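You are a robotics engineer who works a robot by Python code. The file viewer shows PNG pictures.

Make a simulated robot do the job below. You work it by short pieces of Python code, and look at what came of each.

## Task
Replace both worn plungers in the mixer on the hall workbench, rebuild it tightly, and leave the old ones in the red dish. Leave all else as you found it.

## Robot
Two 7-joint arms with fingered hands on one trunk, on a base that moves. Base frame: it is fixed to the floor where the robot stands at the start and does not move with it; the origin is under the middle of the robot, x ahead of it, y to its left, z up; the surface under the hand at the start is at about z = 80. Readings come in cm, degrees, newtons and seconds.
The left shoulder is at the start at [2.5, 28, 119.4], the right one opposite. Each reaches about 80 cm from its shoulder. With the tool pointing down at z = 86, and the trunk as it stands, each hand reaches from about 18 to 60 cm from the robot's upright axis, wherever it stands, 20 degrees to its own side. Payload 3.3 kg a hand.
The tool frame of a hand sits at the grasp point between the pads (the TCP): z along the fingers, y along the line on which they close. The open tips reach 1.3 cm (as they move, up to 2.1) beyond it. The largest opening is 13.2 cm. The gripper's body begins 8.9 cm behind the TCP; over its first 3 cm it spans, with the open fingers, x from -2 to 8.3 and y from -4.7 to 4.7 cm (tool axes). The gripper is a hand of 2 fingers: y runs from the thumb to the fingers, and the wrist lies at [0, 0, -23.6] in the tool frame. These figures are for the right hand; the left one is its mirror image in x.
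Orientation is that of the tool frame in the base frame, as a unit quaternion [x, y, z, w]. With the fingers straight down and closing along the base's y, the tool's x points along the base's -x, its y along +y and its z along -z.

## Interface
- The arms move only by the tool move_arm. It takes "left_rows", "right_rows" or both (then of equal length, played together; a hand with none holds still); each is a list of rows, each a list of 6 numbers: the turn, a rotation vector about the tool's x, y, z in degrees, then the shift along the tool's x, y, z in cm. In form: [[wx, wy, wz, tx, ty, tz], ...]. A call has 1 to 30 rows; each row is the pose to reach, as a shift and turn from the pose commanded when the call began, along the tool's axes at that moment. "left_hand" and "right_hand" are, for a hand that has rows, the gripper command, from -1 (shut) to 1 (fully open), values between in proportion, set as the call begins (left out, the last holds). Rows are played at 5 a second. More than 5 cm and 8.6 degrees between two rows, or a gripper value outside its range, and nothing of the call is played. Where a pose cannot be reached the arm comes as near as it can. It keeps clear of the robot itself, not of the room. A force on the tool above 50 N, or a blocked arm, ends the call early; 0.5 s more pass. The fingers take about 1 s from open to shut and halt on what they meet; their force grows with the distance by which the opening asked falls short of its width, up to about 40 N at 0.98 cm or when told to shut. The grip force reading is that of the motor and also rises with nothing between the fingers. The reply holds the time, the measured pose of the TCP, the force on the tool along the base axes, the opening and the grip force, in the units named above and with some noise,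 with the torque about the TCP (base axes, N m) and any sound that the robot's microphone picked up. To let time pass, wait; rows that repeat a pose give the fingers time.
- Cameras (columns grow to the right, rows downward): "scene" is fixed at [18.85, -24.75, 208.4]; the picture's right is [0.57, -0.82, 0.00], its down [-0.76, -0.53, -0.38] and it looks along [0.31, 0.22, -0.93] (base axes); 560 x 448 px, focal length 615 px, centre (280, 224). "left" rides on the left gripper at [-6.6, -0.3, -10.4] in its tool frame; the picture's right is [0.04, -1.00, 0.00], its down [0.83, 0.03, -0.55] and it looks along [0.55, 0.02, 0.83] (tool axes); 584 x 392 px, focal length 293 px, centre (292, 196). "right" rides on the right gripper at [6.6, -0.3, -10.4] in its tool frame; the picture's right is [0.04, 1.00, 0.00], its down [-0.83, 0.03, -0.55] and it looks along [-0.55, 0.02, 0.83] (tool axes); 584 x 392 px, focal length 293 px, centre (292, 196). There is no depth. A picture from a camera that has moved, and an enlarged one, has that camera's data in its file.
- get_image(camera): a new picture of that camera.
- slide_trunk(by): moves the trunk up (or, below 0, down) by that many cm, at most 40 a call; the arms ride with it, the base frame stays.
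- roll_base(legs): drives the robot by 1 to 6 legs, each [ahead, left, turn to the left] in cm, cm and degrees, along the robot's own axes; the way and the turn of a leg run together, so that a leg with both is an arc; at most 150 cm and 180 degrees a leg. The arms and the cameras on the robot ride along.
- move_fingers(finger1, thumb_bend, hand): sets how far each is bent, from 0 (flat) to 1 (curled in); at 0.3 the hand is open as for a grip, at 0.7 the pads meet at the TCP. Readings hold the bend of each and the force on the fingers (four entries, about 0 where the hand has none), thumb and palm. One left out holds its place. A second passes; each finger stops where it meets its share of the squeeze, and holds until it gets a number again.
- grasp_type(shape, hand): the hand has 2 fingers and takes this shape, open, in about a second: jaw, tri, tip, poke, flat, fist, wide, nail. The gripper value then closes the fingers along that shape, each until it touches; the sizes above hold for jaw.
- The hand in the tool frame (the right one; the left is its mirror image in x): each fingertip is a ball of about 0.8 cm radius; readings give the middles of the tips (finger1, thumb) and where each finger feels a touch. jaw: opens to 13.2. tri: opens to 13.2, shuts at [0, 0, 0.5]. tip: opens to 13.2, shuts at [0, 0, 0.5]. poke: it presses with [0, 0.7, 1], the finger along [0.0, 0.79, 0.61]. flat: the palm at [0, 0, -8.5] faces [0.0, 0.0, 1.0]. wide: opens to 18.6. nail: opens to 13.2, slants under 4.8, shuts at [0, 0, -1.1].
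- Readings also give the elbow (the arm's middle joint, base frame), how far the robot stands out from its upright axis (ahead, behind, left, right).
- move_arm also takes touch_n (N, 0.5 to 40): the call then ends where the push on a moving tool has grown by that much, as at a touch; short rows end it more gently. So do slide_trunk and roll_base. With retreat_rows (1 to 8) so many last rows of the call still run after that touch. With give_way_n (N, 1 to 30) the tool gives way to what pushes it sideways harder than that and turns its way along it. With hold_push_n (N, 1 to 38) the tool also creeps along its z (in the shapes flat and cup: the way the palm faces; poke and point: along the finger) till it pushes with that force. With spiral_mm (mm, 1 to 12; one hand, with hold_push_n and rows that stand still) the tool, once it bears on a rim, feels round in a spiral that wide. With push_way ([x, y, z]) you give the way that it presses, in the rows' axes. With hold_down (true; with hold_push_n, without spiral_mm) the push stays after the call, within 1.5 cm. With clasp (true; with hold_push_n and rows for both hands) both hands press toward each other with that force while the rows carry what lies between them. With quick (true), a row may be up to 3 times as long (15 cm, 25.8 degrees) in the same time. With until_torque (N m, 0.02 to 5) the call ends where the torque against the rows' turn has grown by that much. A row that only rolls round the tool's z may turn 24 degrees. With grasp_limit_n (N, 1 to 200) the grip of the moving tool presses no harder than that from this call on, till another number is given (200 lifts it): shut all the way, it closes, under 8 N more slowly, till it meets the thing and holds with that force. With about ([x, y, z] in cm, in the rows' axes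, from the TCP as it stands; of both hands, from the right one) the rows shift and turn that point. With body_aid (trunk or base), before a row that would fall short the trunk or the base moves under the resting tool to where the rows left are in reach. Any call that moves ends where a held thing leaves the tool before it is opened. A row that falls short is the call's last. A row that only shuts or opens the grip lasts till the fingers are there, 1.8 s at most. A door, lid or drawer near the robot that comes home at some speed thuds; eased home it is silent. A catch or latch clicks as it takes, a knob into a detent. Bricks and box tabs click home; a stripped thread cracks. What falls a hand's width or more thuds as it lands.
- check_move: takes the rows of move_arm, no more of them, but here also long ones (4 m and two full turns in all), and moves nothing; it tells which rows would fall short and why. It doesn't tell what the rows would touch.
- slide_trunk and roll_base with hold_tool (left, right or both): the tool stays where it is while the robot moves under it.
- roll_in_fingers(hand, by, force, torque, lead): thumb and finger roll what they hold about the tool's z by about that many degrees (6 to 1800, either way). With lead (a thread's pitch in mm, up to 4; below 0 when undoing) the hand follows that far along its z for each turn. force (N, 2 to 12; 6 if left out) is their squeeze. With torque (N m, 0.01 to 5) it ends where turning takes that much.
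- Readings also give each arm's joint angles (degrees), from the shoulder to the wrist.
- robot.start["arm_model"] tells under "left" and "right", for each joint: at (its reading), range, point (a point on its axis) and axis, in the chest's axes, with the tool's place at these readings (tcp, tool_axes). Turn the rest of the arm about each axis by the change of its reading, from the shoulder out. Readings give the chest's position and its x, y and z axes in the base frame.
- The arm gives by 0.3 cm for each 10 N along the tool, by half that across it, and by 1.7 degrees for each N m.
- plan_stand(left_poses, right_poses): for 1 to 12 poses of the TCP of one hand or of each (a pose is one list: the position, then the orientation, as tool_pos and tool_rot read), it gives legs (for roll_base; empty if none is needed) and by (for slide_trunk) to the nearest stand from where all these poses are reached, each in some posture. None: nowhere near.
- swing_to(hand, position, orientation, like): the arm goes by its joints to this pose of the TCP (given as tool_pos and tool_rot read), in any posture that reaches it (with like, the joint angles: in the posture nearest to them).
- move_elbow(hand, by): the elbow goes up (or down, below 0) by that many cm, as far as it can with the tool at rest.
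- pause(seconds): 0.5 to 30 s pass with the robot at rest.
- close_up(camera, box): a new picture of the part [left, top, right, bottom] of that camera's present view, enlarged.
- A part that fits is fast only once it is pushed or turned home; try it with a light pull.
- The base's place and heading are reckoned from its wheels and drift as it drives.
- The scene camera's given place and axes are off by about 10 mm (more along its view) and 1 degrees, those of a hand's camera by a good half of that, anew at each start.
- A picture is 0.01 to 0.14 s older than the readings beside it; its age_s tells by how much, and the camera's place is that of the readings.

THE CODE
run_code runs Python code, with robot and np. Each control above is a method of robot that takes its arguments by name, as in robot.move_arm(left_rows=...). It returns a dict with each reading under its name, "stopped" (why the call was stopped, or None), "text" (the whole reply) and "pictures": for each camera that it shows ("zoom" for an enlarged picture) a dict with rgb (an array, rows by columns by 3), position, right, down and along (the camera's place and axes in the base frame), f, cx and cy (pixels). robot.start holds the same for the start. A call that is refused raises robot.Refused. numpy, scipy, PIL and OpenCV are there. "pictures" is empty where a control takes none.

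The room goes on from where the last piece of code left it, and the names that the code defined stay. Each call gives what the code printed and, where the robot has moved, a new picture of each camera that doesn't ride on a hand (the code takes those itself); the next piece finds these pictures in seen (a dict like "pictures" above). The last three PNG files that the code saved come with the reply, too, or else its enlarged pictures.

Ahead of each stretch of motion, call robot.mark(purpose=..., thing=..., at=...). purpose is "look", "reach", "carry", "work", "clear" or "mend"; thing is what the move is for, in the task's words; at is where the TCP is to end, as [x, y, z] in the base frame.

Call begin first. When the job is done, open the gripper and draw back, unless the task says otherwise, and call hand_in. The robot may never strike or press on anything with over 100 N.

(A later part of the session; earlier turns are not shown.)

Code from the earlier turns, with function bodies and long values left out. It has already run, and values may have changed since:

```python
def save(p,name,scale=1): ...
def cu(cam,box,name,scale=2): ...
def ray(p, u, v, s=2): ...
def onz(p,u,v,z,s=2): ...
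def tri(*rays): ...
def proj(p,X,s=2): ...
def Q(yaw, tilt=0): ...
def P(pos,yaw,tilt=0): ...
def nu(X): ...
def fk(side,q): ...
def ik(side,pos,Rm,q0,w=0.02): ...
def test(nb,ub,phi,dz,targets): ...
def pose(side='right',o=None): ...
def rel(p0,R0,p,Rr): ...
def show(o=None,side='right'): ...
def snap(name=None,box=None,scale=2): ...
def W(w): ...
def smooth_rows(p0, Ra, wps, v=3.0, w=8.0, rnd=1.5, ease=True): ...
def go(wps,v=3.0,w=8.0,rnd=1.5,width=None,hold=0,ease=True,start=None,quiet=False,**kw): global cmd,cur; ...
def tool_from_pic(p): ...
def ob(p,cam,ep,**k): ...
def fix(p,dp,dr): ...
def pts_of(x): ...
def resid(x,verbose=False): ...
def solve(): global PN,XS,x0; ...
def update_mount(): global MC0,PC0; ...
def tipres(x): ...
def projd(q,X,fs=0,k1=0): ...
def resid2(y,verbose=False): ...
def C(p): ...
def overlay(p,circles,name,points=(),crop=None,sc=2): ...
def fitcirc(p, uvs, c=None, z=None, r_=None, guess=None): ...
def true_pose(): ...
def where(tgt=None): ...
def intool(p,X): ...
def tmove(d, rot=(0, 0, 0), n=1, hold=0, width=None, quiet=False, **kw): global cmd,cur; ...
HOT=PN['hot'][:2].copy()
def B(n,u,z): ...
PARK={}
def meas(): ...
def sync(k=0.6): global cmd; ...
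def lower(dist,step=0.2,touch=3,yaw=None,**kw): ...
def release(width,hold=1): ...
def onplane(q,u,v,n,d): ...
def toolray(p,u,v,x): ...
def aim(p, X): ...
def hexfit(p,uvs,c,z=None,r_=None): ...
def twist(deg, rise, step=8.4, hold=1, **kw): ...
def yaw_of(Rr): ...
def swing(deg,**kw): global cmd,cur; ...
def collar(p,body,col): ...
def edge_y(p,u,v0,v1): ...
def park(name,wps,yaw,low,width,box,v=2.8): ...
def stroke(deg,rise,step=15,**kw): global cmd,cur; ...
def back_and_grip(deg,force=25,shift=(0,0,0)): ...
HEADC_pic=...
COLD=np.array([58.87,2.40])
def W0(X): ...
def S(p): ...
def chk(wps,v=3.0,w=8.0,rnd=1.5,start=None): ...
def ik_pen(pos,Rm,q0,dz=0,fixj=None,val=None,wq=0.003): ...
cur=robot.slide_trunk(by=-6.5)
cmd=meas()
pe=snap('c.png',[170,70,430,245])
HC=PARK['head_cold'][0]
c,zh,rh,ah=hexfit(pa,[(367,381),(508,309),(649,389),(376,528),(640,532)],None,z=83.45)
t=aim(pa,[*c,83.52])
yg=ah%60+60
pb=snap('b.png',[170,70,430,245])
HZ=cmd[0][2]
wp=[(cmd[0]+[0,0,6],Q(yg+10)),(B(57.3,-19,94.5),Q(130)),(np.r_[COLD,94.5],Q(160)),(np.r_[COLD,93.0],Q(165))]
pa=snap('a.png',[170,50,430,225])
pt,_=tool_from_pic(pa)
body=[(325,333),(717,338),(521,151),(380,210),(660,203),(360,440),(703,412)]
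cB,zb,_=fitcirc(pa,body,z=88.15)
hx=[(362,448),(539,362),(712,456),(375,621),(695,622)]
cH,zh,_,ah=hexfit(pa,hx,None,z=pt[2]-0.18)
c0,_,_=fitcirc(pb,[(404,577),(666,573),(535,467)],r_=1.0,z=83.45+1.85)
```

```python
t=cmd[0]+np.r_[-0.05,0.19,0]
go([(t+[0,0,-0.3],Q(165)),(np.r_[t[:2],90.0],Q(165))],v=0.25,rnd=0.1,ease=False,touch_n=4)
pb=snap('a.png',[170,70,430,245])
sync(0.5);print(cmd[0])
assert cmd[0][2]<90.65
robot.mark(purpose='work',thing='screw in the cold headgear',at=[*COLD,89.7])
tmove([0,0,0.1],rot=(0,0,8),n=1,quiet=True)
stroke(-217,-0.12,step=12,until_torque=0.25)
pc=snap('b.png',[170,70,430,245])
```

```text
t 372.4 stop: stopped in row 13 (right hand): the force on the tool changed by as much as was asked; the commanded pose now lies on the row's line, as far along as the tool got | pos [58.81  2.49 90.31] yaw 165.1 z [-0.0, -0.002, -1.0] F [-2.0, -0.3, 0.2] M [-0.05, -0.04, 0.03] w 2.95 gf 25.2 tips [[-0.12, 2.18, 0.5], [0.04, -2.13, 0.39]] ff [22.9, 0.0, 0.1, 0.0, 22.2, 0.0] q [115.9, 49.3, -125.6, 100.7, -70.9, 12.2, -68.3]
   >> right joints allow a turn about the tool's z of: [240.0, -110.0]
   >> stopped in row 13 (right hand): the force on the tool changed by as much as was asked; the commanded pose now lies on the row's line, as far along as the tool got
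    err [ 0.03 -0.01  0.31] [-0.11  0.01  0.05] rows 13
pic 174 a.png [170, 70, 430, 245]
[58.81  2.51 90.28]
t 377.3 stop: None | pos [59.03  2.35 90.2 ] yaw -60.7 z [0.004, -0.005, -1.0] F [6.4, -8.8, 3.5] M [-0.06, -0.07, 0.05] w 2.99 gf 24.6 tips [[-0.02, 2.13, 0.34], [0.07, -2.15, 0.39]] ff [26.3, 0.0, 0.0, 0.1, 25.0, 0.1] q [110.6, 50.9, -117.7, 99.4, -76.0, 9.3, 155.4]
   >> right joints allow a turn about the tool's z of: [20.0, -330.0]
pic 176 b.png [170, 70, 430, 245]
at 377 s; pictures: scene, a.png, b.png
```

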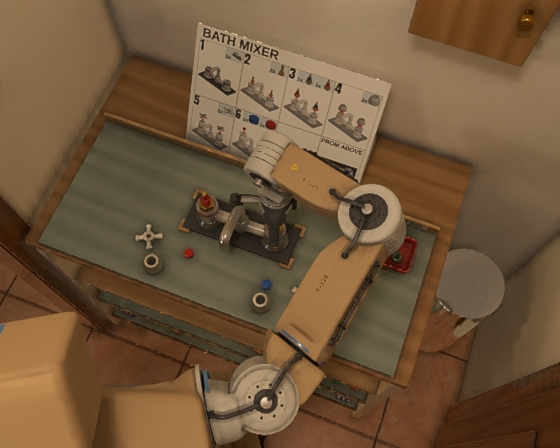

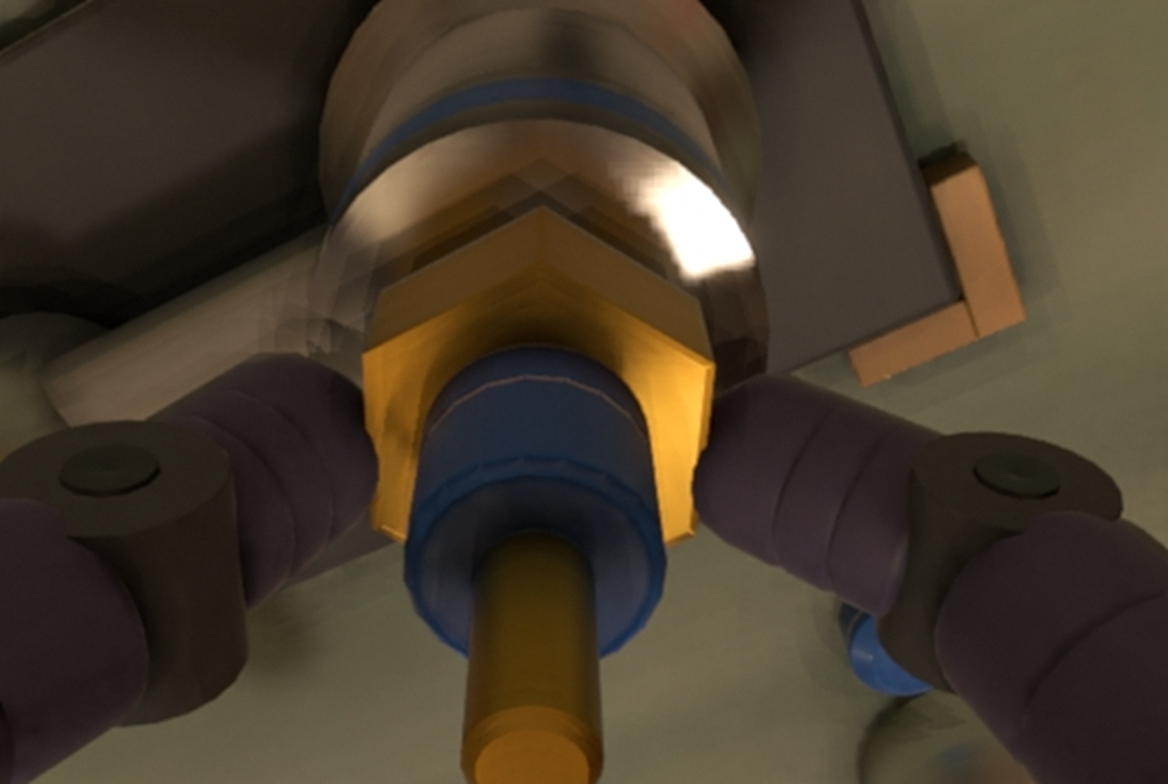

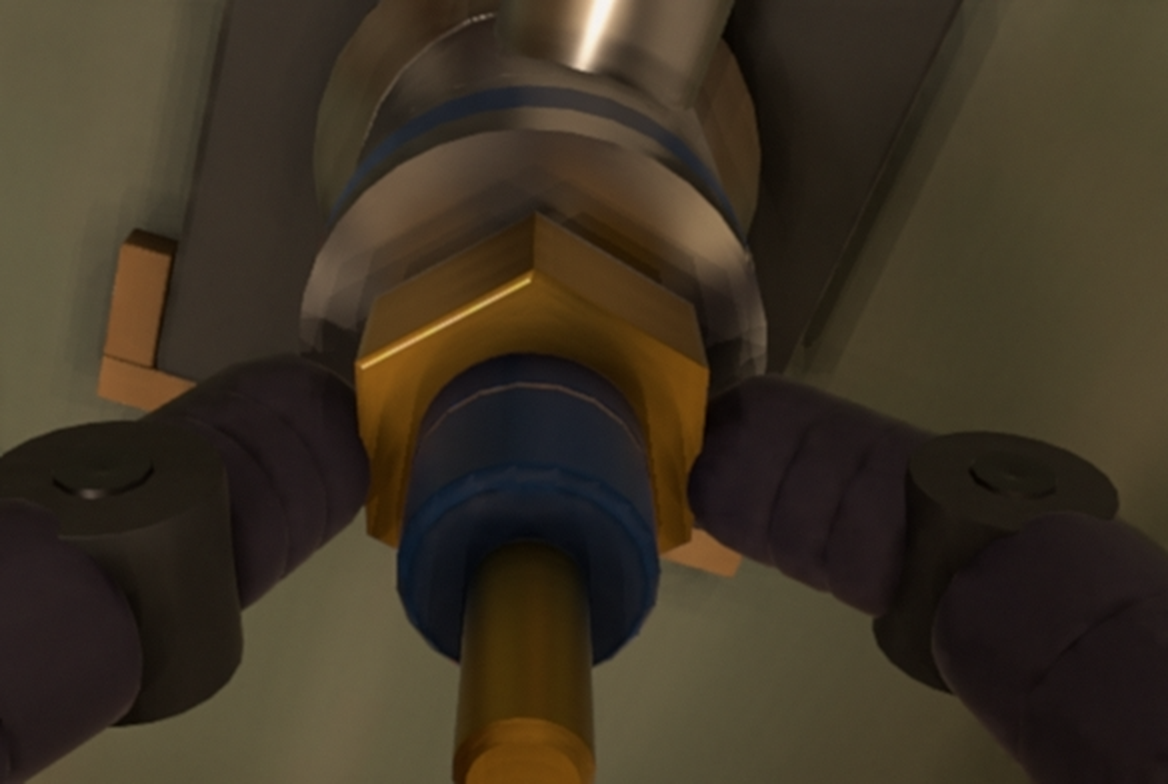

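```python
_,z0_,_=collar(pb,[(540,119),(420,150),(670,155),(335,222),(752,255)],[(403,565),(667,565),(535,456)])
_,z1_,_=collar(pc,[(533,130),(420,160),(665,170),(325,245),(750,265)],[(396,575),(660,575),(528,466)])
c1,_,_=fitcirc(pc,[(533,130),(420,160),(665,170),(325,245),(750,265)],r_=2.3,z=88.17)
_,_,_,ah=hexfit(pc,[(357,365),(533,274),(709,373),(367,534),(690,540)],c1,r_=1.68)
print(z0_-z1_)
back_and_grip(300+(ah-(-60.7)+30)%60-30,shift=(0.15,-0.1,0.08))
pb=snap('a.png',[170,70,430,245])
stroke(-300,-0.167,until_torque=0.25)
pc=snap('b.png',[170,70,430,245])
```

```text
circle [59.05  2.51] z 88.17 r 2.30 res [-0.0, -0.02, 0.02, 0.01, -0.01]
circle [59.05  2.51] z 92.02 r 1.00 res [-0.02, -0.01, -0.0]
circle [59.15  2.31] z 88.17 r 2.30 res [0.01, -0.02, -0.01, 0.02, 0.01]
circle [59.15  2.31] z 91.91 r 1.00 res [0.01, -0.02, -0.0]
circle [59.15  2.31] z 88.17 r 2.30 res [0.01, -0.02, -0.01, 0.02, 0.01]
circle [59.15  2.31] z 90.01 r 1.68 res [0.03, 0.01, 0.02, 0.02, -0.0]
corners [ 179.92  120.59   59.75 -120.99    0.19] -> corner dir -0.1; grip yaw (flats) 59.9 mod 60
0.10946879346798255
t 381.4 stop: None | pos [59.04  2.49 90.12] yaw -119.2 z [-0.0, 0.004, -1.0] F [0.0, 0.1, 1.1] M [0.04, -0.01, 0.02] w 4.04 gf 0.0 tips [[0.06, 2.74, 0.5], [0.06, -2.88, 0.51]] ff [0.0, 0.0, 0.0, 0.1, 0.1, 0.0] q [116.5, 49.1, -127.8, 100.5, -68.8, 12.4, -144.3]
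   >> right joints allow a turn about the tool's z of: [320.0, -30.0]
t 382.6 stop: None | pos [58.98  2.74 90.11] yaw -119.3 z [0.002, 0.004, -1.0] F [0.7, 2.8, -0.7] M [0.03, -0.05, 0.0] w 2.86 gf 24.7 tips [[0.0, 2.23, 0.52], [0.01, -2.18, 0.38]] ff [22.4, 0.0, 0.0, 0.0, 23.0, 0.0] q [116.5, 49.1, -127.8, 100.5, -68.7, 12.4, -144.0]
   >> right joints allow a turn about the tool's z of: [320.0, -30.0]
pic 177 a.png [170, 70, 430, 245]
t 387.2 stop: None | pos [58.86  2.63 89.91] yaw -59.5 z [0.003, 0.005, -1.0] F [-2.4, 1.8, 0.1] M [-0.02, 0.05, 0.0] w 2.86 gf 25.2 tips [[0.0, 2.23, 0.52], [0.01, -2.18, 0.38]] ff [22.8, 0.0, 0.0, 0.1, 23.6, 0.1] q [109.6, 51.7, -116.2, 99.6, -76.2, 8.8, 154.0]
   >> right joints allow a turn about the tool's z of: [20.0, -330.0]
pic 178 b.png [170, 70, 430, 245]
at 387 s; pictures: scene, a.png, b.png
```

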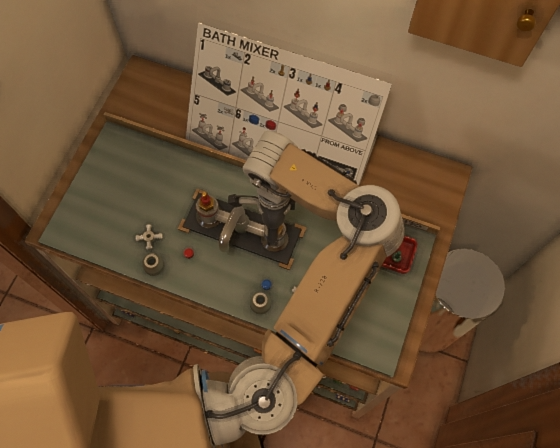

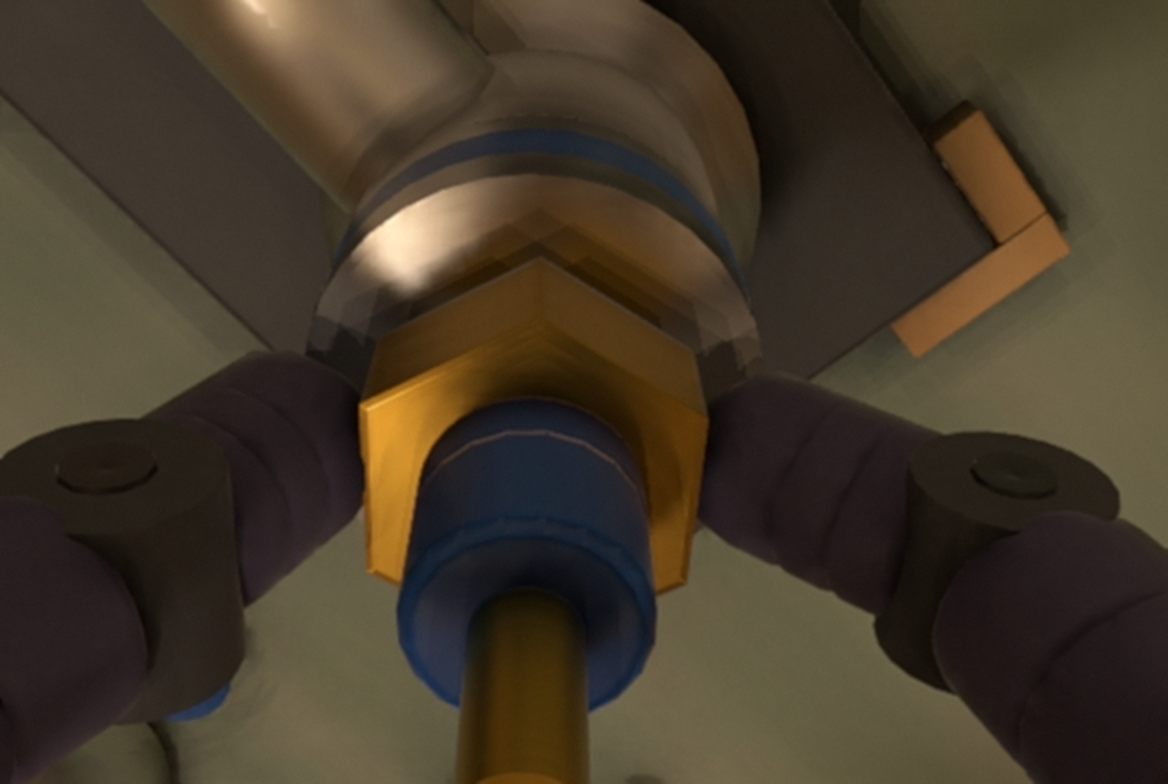

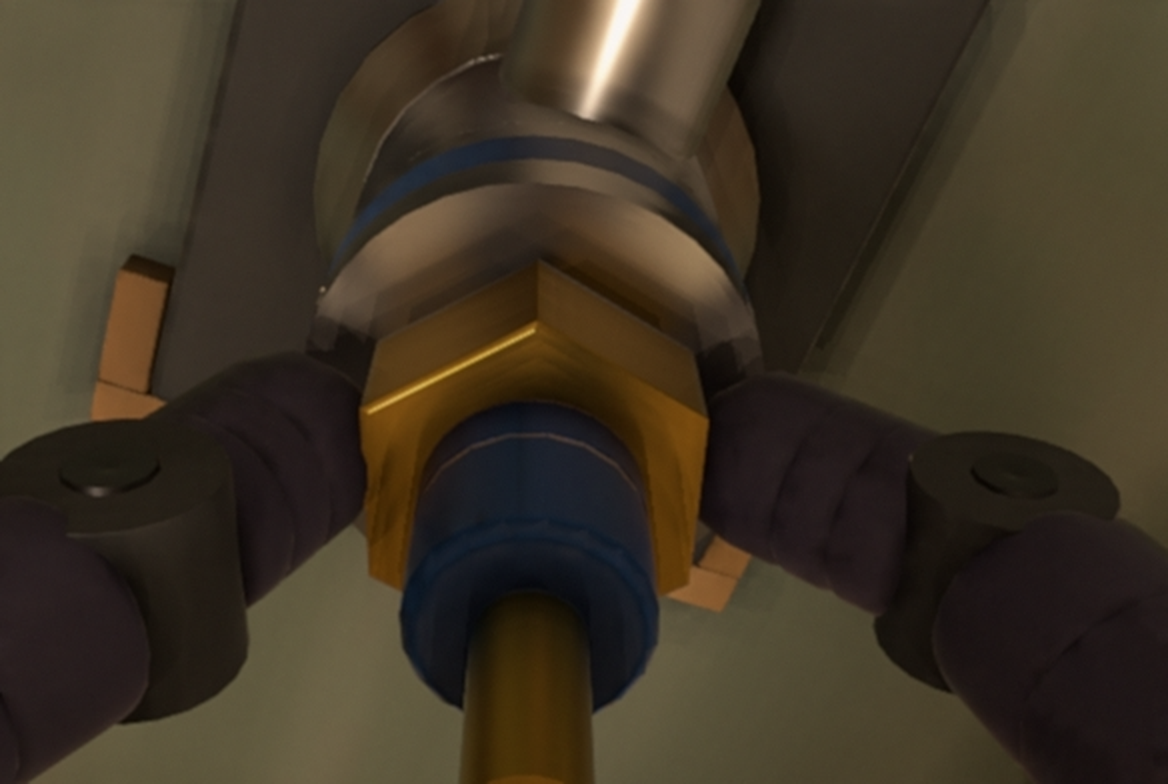

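```python
back_and_grip(300,shift=(-0.04,-0.1,0.05))
stroke(-300,-0.167,until_torque=0.25)
assert not cur['stopped']
back_and_grip(300,force=200,shift=(0,0,0.08))
pc=snap('a.png',[170,70,430,245])
stroke(-225,-0.125,until_torque=0.25)
assert not cur['stopped']
tmove([0,0,0],rot=(0,0,57),n=16,hold=0,until_torque=0.5)
pd=snap('b.png',[170,70,430,245])
```

```text
t 391.3 stop: None | pos [58.93  2.54 90.05] yaw -119.5 z [-0.003, 0.005, -1.0] F [0.0, 1.0, -0.1] M [-0.04, 0.0, -0.01] w 3.96 gf 0.0 tips [[-0.03, 2.79, 0.53], [0.01, -2.76, 0.52]] ff [0.1, 0.0, 0.0, 0.0, 0.0, 0.0] q [117.0, 48.8, -129.2, 100.7, -67.7, 12.7, -143.6]
   >> right joints allow a turn about the tool's z of: [320.0, -30.0]
t 392.6 stop: None | pos [58.77  2.29 90.  ] yaw -119.6 z [-0.001, 0.002, -1.0] F [-2.3, -1.8, -0.6] M [-0.03, 0.0, 0.02] w 2.83 gf 24.7 tips [[0.02, 2.18, 0.57], [-0.01, -2.15, 0.45]] ff [20.9, 0.0, 0.0, 0.0, 21.3, 0.1] q [116.9, 49.0, -129.2, 100.9, -67.7, 12.5, -143.4]
   >> right joints allow a turn about the tool's z of: [320.0, -30.0]
t 397.3 stop: None | pos [58.86  2.29 89.84] yaw -59.3 z [0.002, -0.001, -1.0] F [1.4, -2.7, 0.3] M [-0.03, 0.01, 0.0] w 2.81 gf 25.0 tips [[0.02, 2.18, 0.57], [0.0, -2.11, 0.35]] ff [22.9, 0.1, 0.0, 0.0, 23.8, 0.1] q [111.5, 51.0, -119.8, 99.6, -74.2, 9.8, 154.3]
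   >> right joints allow a turn about the tool's z of: [20.0, -330.0]
t 401.9 stop: None | pos [59.    2.36 89.85] yaw -119.6 z [-0.002, 0.003, -1.0] F [-0.5, 0.3, 0.6] M [-0.02, 0.02, 0.0] w 3.9 gf 0.1 tips [[0.01, 2.78, 0.49], [0.04, -2.77, 0.53]] ff [0.0, 0.0, 0.0, 0.0, 0.1, 0.1] q [116.9, 49.2, -128.6, 100.8, -68.3, 12.5, -143.8]
   >> right joints allow a turn about the tool's z of: [320.0, -30.0]
t 403.2 stop: None | pos [58.9   2.41 89.84] yaw -119.7 z [0.001, 0.003, -1.0] F [-1.7, 1.2, 0.4] M [0.0, -0.05, -0.05] w 2.94 gf 40.4 tips [[-0.02, 2.12, 0.49], [0.02, -2.14, 0.28]] ff [35.9, 0.0, 0.0, 0.1, 37.3, 0.0] q [116.7, 49.2, -128.6, 100.9, -68.2, 12.3, -143.4]
   >> right joints allow a turn about the tool's z of: [320.0, -30.0]
pic 179 a.png [170, 70, 430, 245]
t 406.9 stop: None | pos [58.98  2.53 89.69] yaw 15.4 z [0.003, 0.004, -1.0] F [0.4, 2.5, -0.2] M [0.05, -0.02, 0.0] w 2.97 gf 39.9 tips [[-0.02, 2.12, 0.49], [0.02, -2.14, 0.28]] ff [36.9, 0.0, 0.0, 0.0, 35.5, 0.0] q [113.4, 50.9, -122.1, 100.6, -72.6, 10.3, 80.4]
   >> right joints allow a turn about the tool's z of: [90.0, -250.0]
t 411.8 stop: stopped in row 16 (right hand): the torque grew by the amount asked; the commanded pose is now the measured one | pos [58.82  2.48 89.7 ] yaw -36.1 z [-0.001, 0.004, -1.0] F [0.0, -1.2, 0.2] M [0.02, 0.0, 0.4] w 2.92 gf 40.2 tips [[-0.04, 2.11, 0.43], [0.02, -2.14, 0.28]] ff [37.7, 0.0, 0.1, 0.1, 38.6, 0.0] q [110.2, 51.3, -118.5, 99.5, -74.4, 9.1, 130.8]
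   >> right joints allow a turn about the tool's z of: [40.0, -310.0]
   >> stopped in row 16 (right hand): the torque grew by the amount asked; the commanded pose is now the measured one
pic 180 b.png [170, 70, 430, 245]
at 412 s; pictures: scene, a.png, b.png
```

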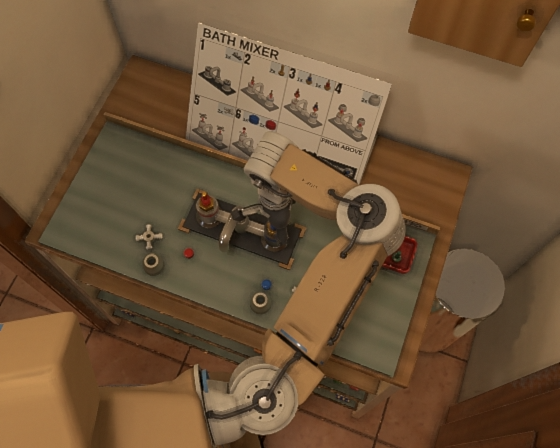

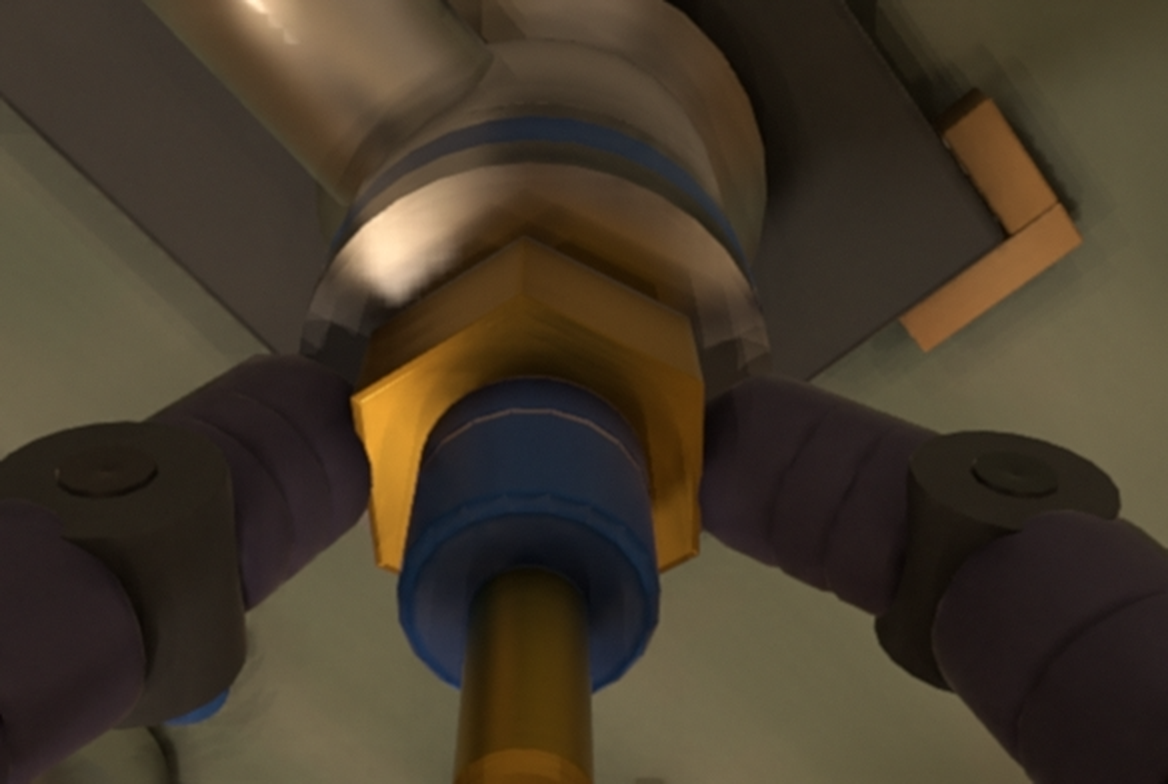

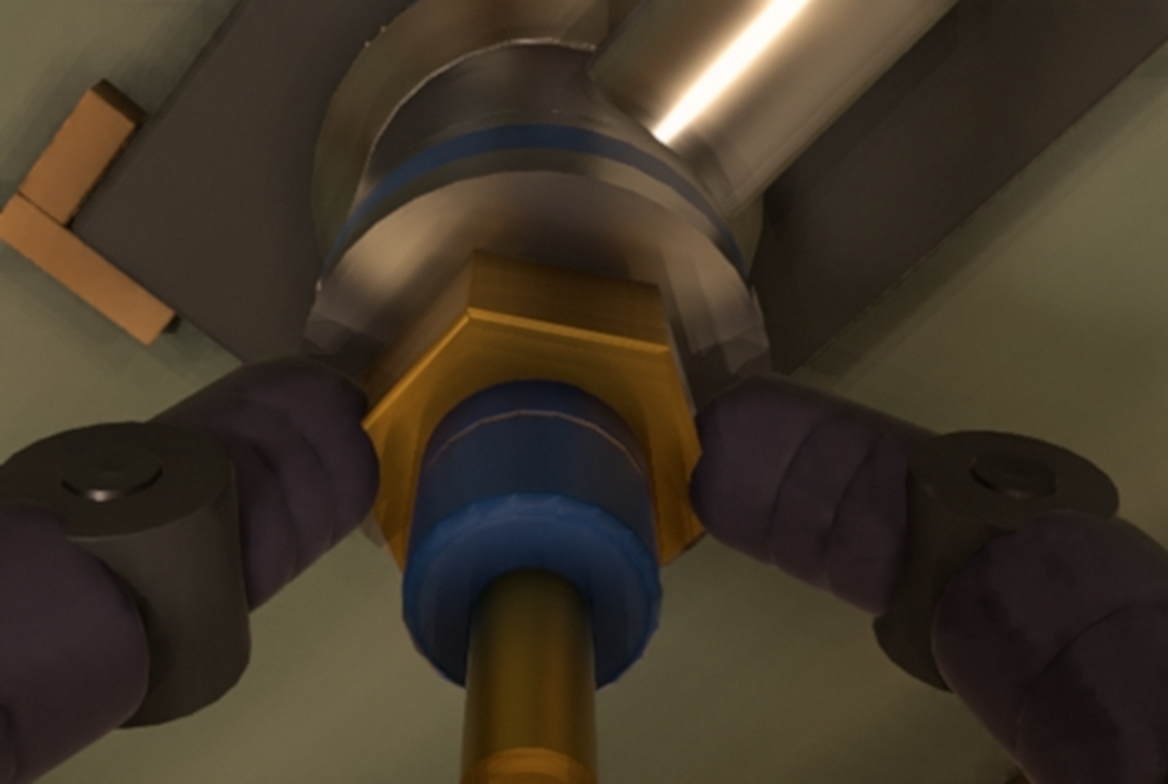

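```python
hexfit(pd,[(361,422),(470,309),(670,349)],fitcirc(pd,[(535,171),(420,200),(665,207),(325,278),(750,287)],r_=2.3,z=88.17)[0],z=89.66)
tmove([0,0,0],rot=(0,0,4.5),n=2,hold=1)
pe=snap('b.png',[170,70,430,245])
robot.mark(purpose='clear',thing='cold headgear, tight',at=[*COLD,96.5])
tmove([0,0,0],rot=(0,0,-3),hold=1,width=5.8);sync()
SC=PARK['shroud_cold'][0]
robot.mark(purpose='reach',thing='cold shroud on the mat',at=list(SC))
wp=[(cmd[0]+[0,0,6.8],Q(-35)),(B(50,-13,96),Q(-10)),(np.r_[SC[:2],91],Q(13)),(np.r_[SC[:2],86.3],Q(13))]
assert chk(wp,v=3.2,rnd=1.2)
go(wp,v=3.2,rnd=1.2,hold=1);sync()
pa=snap('a.png',[170,40,430,215])
```

```text
circle [59.09  2.39] z 88.17 r 2.30 res [-0.0, -0.02, -0.01, 0.03, 0.03]
circle [59.09  2.39] z 89.66 r 1.67 res [-0.07, 0.04, 0.03]
corners [-146.47  163.45  104.45] -> corner dir -19.4; grip yaw (flats) 40.6 mod 60
t 412.5 stop: None | pos [58.79  2.5  89.7 ] yaw -40.1 z [-0.004, 0.001, -1.0] F [0.9, -1.3, 0.1] M [0.02, 0.0, 0.76] w 2.93 gf 40.4 tips [[-0.04, 2.11, 0.43], [0.02, -2.14, 0.28]] ff [41.2, 0.1, 0.1, 0.0, 42.3, 0.0] q [109.8, 51.5, -117.9, 99.5, -74.7, 9.0, 134.8]
   >> right joints allow a turn about the tool's z of: [40.0, -310.0]
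pic 181 b.png [170, 70, 430, 245]
t 413.5 stop: None | pos [58.84  2.49 89.74] yaw -38.4 z [-0.004, 0.006, -1.0] F [0.1, 0.0, -0.2] M [-0.03, 0.02, -0.02] w 5.89 gf 0.1 tips [[0.03, 3.68, 0.48], [-0.06, -3.8, 0.48]] ff [0.1, 0.1, 0.0, 0.0, 0.0, 0.0] q [109.9, 51.5, -117.9, 99.2, -74.7, 9.2, 132.8]
   >> right joints allow a turn about the tool's z of: [40.0, -310.0]
11 every row is in reach
t 416.2 stop: None | pos [45.39 -3.05 86.22] yaw 12.7 z [0.003, -0.006, -1.0] F [-0.7, -0.2, 0.2] M [-0.02, 0.03, -0.01] w 5.76 gf 0.1 tips [[0.03, 3.68, 0.48], [-0.08, -3.64, 0.53]] ff [0.0, 0.0, 0.0, 0.0, 0.0, 0.1] q [110.8, 52.8, -126.4, 137.6, -67.7, -7.0, 115.1]
   >> right joints allow a turn about the tool's z of: [50.0, -280.0]
    err [-0.02  0.09 -0.08] [-0.33 -0.15 -0.26] rows 12
pic 184 a.png [170, 40, 430, 215]
at 416 s; pictures: scene, b.png, a.png
```

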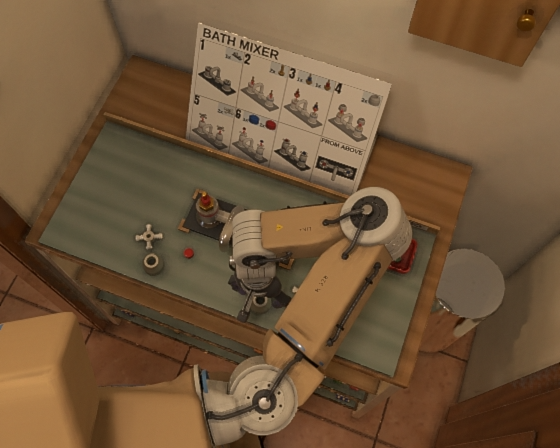

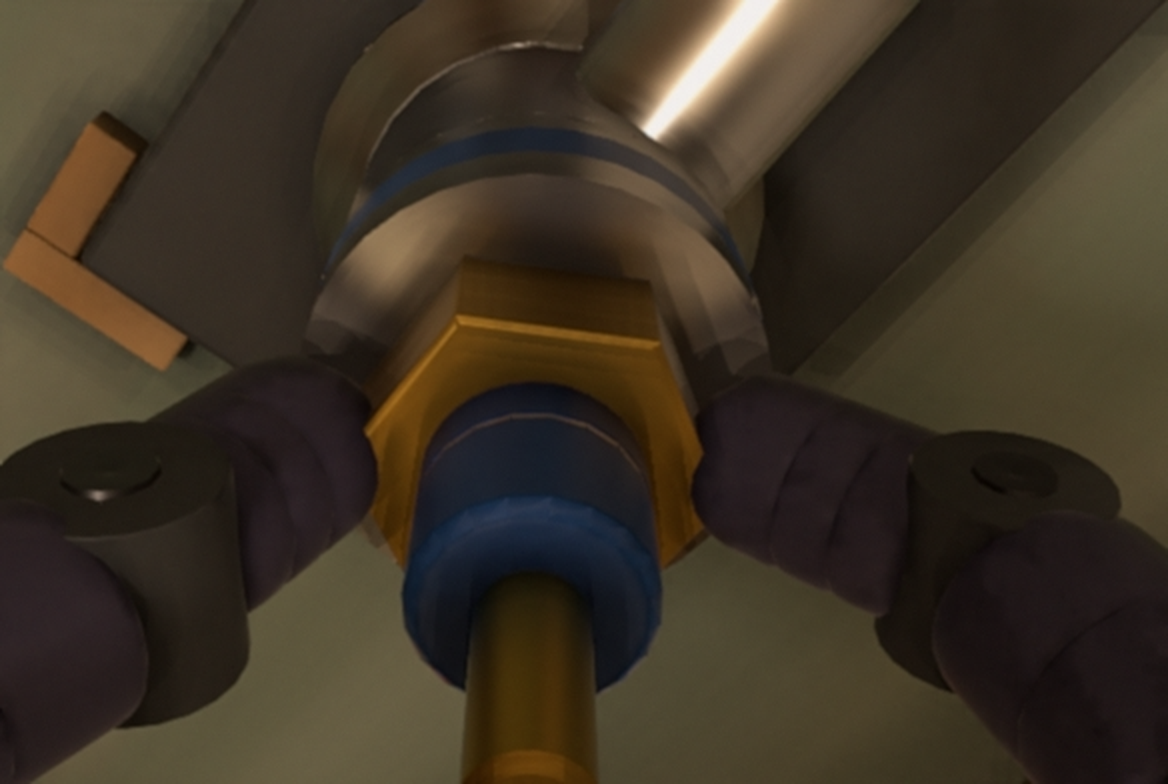

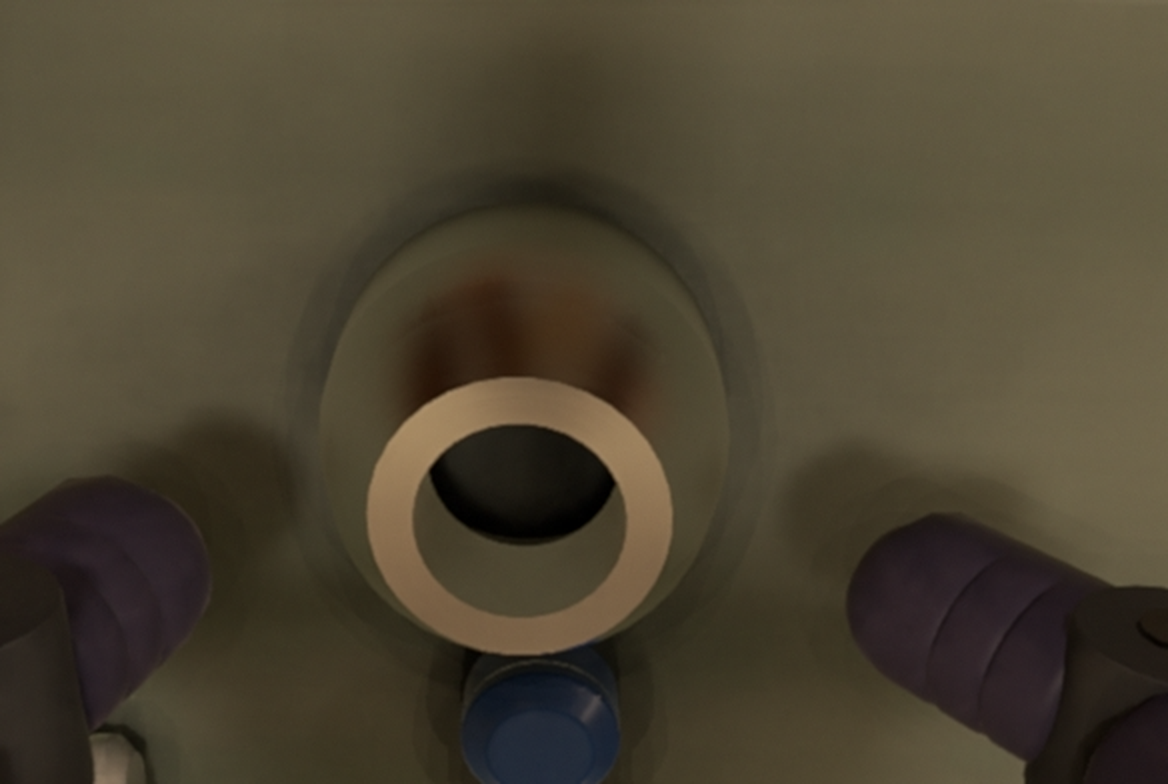

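```python
COLD=np.array([58.93,2.45])
c,z,r_=fitcirc(pa,[(366,515),(673,517),(520,376),(520,656)],r_=1.49,guess=85)
c2,_,_=fitcirc(pa,[(366,515),(673,517),(520,376),(520,656)],z=84.6)
t=aim(pa,[*(c+c2)/2,82.8]);print(t);t[2]=82.8
go([(t+[0,0,1.0],Q(13)),(t,Q(13))],v=1.4,rnd=0.5,hold=1)
robot.mark(purpose='carry',thing='cold shroud onto the cold tap',at=[*COLD,89.6])
tmove([0,0,0],hold=1,width=0,grasp_limit_n=12)
pb=snap('b.png',[170,70,430,245])
sync(0.4)
wp=[(cmd[0]+[0,0,8],Q(13)),(B(50,-13,97.2),Q(-10)),(np.r_[COLD,97.2],Q(-35)),(np.r_[COLD,95.5],Q(-35))]
assert chk(wp,v=2.8,rnd=1.0)
go(wp,v=2.8,rnd=1.0);sync(0.5)
go([(np.r_[COLD,92.1],Q(-35))],v=0.5,ease=False,touch_n=4,hold=1);sync(0.5)
pa=snap('a.png',[190,110,410,258])
```

```text
circle [45.48 -3.26] z 84.66 r 1.49 res [-0.0, -0.0, 0.0, 0.0]
circle [45.51 -3.26] z 84.60 r 1.50 res [-0.0, -0.0, 0.0, 0.0]
[45.42 -3.27 82.8 ]
t 417.4 stop: None | pos [45.36 -3.34 82.83] yaw 12.9 z [0.001, 0.006, -1.0] F [0.3, -0.7, 0.3] M [-0.03, 0.0, 0.0] w 5.76 gf 0.0 tips [[0.03, 3.68, 0.48], [-0.08, -3.64, 0.53]] ff [0.0, 0.0, 0.0, 0.1, 0.0, 0.1] q [102.2, 54.1, -124.3, 134.6, -66.7, -13.3, 111.3]
   >> right joints allow a turn about the tool's z of: [60.0, -280.0]
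    err [-0.06 -0.07  0.03] [ 0.35 -0.07 -0.14] rows 5
t 418.8 stop: None | pos [45.38 -3.33 82.82] yaw 12.9 z [0.001, 0.006, -1.0] F [0.0, 0.0, 0.1] M [-0.01, -0.02, -0.01] w 3.98 gf 11.7 tips [[-0.06, 2.75, 0.53], [-0.01, -2.68, 0.43]] ff [10.1, 0.0, 0.1, 0.0, 10.2, 0.0] q [102.2, 54.1, -124.3, 134.6, -66.7, -13.3, 111.3]
   >> right joints allow a turn about the tool's z of: [60.0, -280.0]
pic 185 b.png [170, 70, 430, 245]
11 every row is in reach
t 421.4 stop: None | pos [58.82  2.4  95.41] yaw -34.8 z [0.001, -0.004, -1.0] F [0.2, 0.1, -0.6] M [0.05, -0.04, -0.01] w 3.98 gf 11.9 tips [[-0.06, 2.75, 0.53], [-0.01, -2.68, 0.43]] ff [10.5, 0.0, 0.0, 0.1, 10.5, 0.1] q [123.4, 48.8, -125.3, 101.2, -76.3, 17.9, 131.2]
   >> right joints allow a turn about the tool's z of: [40.0, -300.0]
    err [-0.11 -0.05 -0.09] [-0.25 -0.04  0.2 ] rows 11
t 423.5 stop: None | pos [58.87  2.53 92.08] yaw -35.3 z [-0.003, 0.003, -1.0] F [-0.2, -0.1, -1.5] M [0.0, 0.03, 0.0] w 3.98 gf 12.0 tips [[-0.06, 2.75, 0.53], [-0.01, -2.68, 0.43]] ff [10.6, 0.0, 0.0, 0.0, 10.6, 0.1] q [119.8, 49.1, -127.8, 101.2, -70.9, 14.9, 132.0]
   >> right joints allow a turn about the tool's z of: [40.0, -300.0]
    err [-0.06  0.08 -0.02] [ 0.18  0.18 -0.28] rows 8
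pic 189 a.png [190, 110, 410, 258]
at 424 s; pictures: scene, b.png, a.png
```

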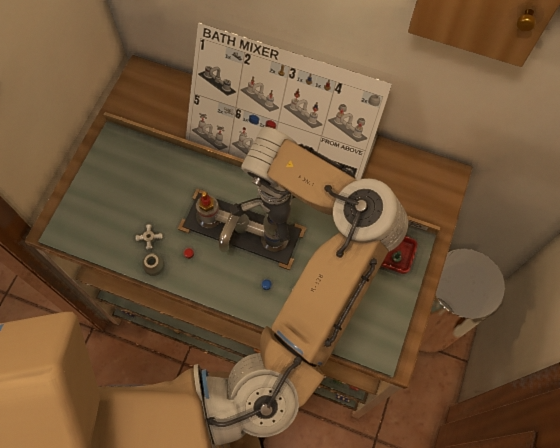

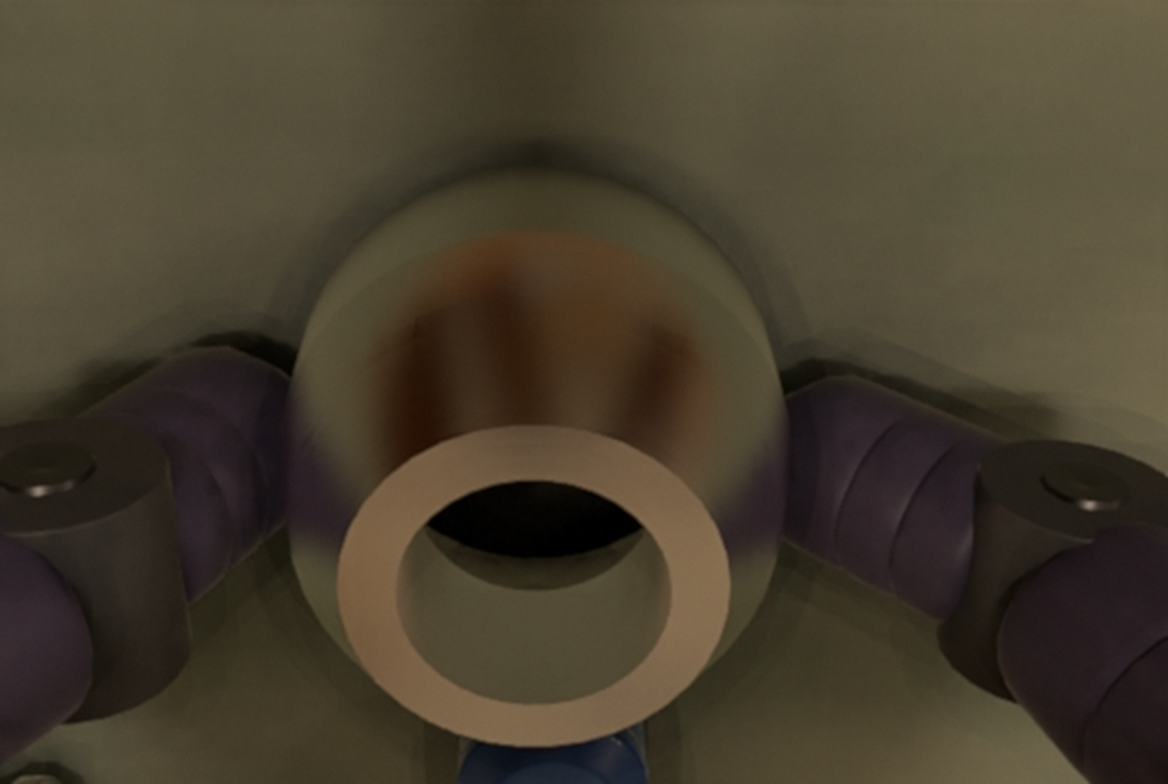

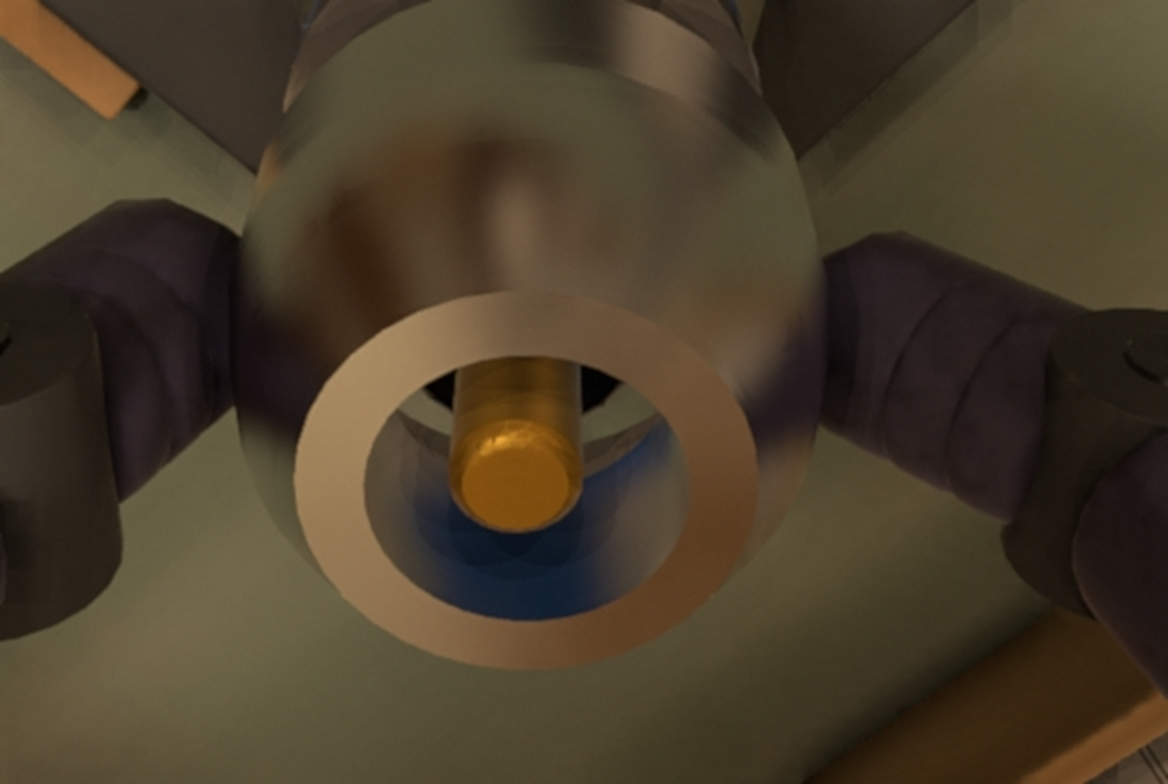

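```python
pt,_=tool_from_pic(pa)
cS,zS,_=fitcirc(pa,[(294,480),(759,480),(526,291),(526,670)],z=pt[2]+1.82)
cP,_,_=fitcirc(pa,[(450,478),(583,478),(516,533),(516,420)],z=93.63)
cP2,_,_=fitcirc(pa,[(462,484),(567,484),(514,441),(514,528)],z=93.75)
dxy=(cP+cP2)/2-cS;print('shift',dxy)
assert np.linalg.norm(dxy)<0.35
t=cmd[0]+np.r_[dxy,0]
go([(t+[0,0,-0.15],Q(-35)),(np.r_[t[:2],89.2],Q(-35))],v=0.25,rnd=0.1,ease=False,touch_n=5)
pb=snap('b.png',[170,70,430,245])
```

```text
circle [58.84  2.52] z 93.97 r 1.47 res [0.01, 0.01, -0.01, -0.01]
circle [58.87  2.41] z 93.63 r 0.44 res [-0.01, -0.01, 0.01, 0.01]
circle [58.85  2.42] z 93.75 r 0.34 res [-0.0, -0.0, 0.0, 0.0]
shift [ 0.02 -0.11]
t 426.5 stop: stopped in row 12 (right hand): the force on the tool changed by as much as was asked; the commanded pose now lies on the row's line, as far along as the tool got | pos [58.95  2.36 89.85] yaw -35.4 z [-0.003, 0.005, -1.0] F [-0.2, 0.3, 0.1] M [-0.02, 0.02, 0.01] w 3.99 gf 11.6 tips [[-0.06, 2.75, 0.53], [-0.01, -2.68, 0.43]] ff [11.6, 0.0, 0.0, 0.1, 11.5, 0.0] q [116.0, 49.3, -127.9, 100.4, -68.5, 12.2, 131.6]
   >> right joints allow a turn about the tool's z of: [40.0, -300.0]
   >> stopped in row 12 (right hand): the force on the tool changed by as much as was asked; the commanded pose now lies on the row's line, as far along as the tool got
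    err [ 0.04 -0.02  0.65] [ 0.29  0.15 -0.38] rows 12
pic 190 b.png [170, 70, 430, 245]
at 426 s; pictures: scene, b.png
```

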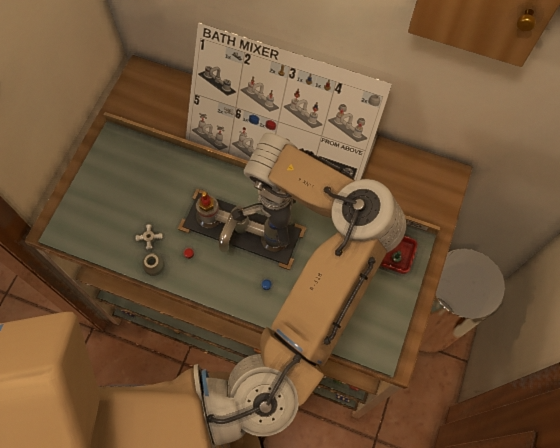

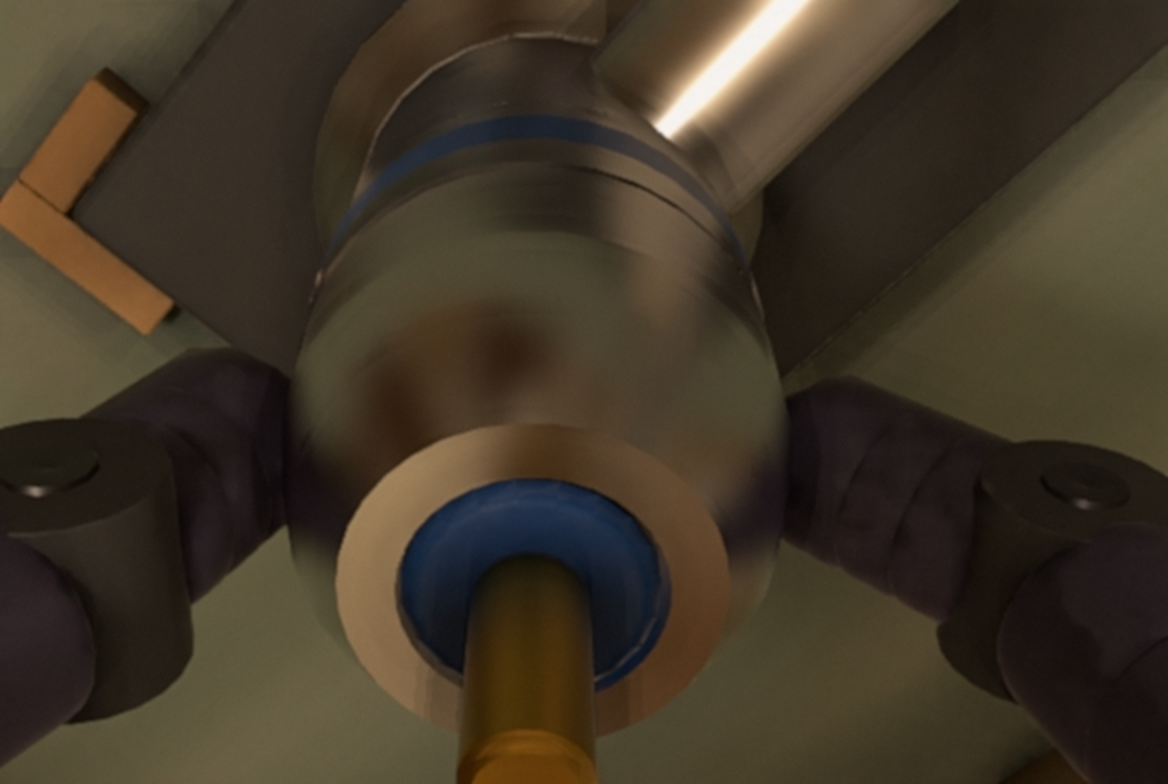

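```python
sync(0.5)
robot.mark(purpose='clear',thing='cold shroud on the tap',at=list(cmd[0]))
release(5.8)
pb=snap('b.png',[170,70,430,245])
SH=PARK['shroud_hot'][0]
robot.mark(purpose='reach',thing='hot shroud on the mat',at=list(SH))
wp=[(cmd[0]+[0,0,9.2],Q(-35)),(B(51,-2,99.3),Q(-10)),(B(44,9.5,93),Q(10)),(np.r_[SH[:2],89],Q(13)),(np.r_[SH[:2],86.3],Q(13))]
assert chk(wp,v=3.3,rnd=1.2)
go(wp,v=3.3,rnd=1.2,hold=1);sync()
pa=snap('a.png',[170,40,430,215])
```

```text
t 427.6 stop: None | pos [58.91  2.44 89.81] yaw -35.4 z [-0.003, 0.003, -1.0] F [-1.3, 0.5, 0.1] M [-0.02, 0.01, -0.01] w 5.82 gf 0.1 tips [[0.0, 3.66, 0.44], [-0.02, -3.84, 0.5]] ff [0.0, 0.0, 0.1, 0.0, 0.0, 0.0] q [115.9, 49.3, -127.9, 100.6, -68.4, 12.1, 131.8]
   >> right joints allow a turn about the tool's z of: [40.0, -300.0]
pic 192 b.png [170, 70, 430, 245]
14 every row is in reach
t 431.6 stop: None | pos [39.06 20.63 85.99] yaw 13.4 z [0.003, -0.006, -1.0] F [0.1, 0.5, 0.3] M [-0.02, 0.02, -0.01] w 5.82 gf 0.0 tips [[0.0, 3.66, 0.44], [-0.02, -3.84, 0.5]] ff [0.0, 0.1, 0.0, 0.0, 0.1, 0.0] q [104.9, 5.5, -120.1, 91.3, -61.3, 12.9, 120.2]
   >> right joints allow a turn about the tool's z of: [60.0, -300.0]
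    err [-0.11 -0.22 -0.31] [-0.33 -0.15  0.44] rows 15
pic 194 a.png [170, 40, 430, 215]
at 432 s; pictures: scene, b.png, a.png
```

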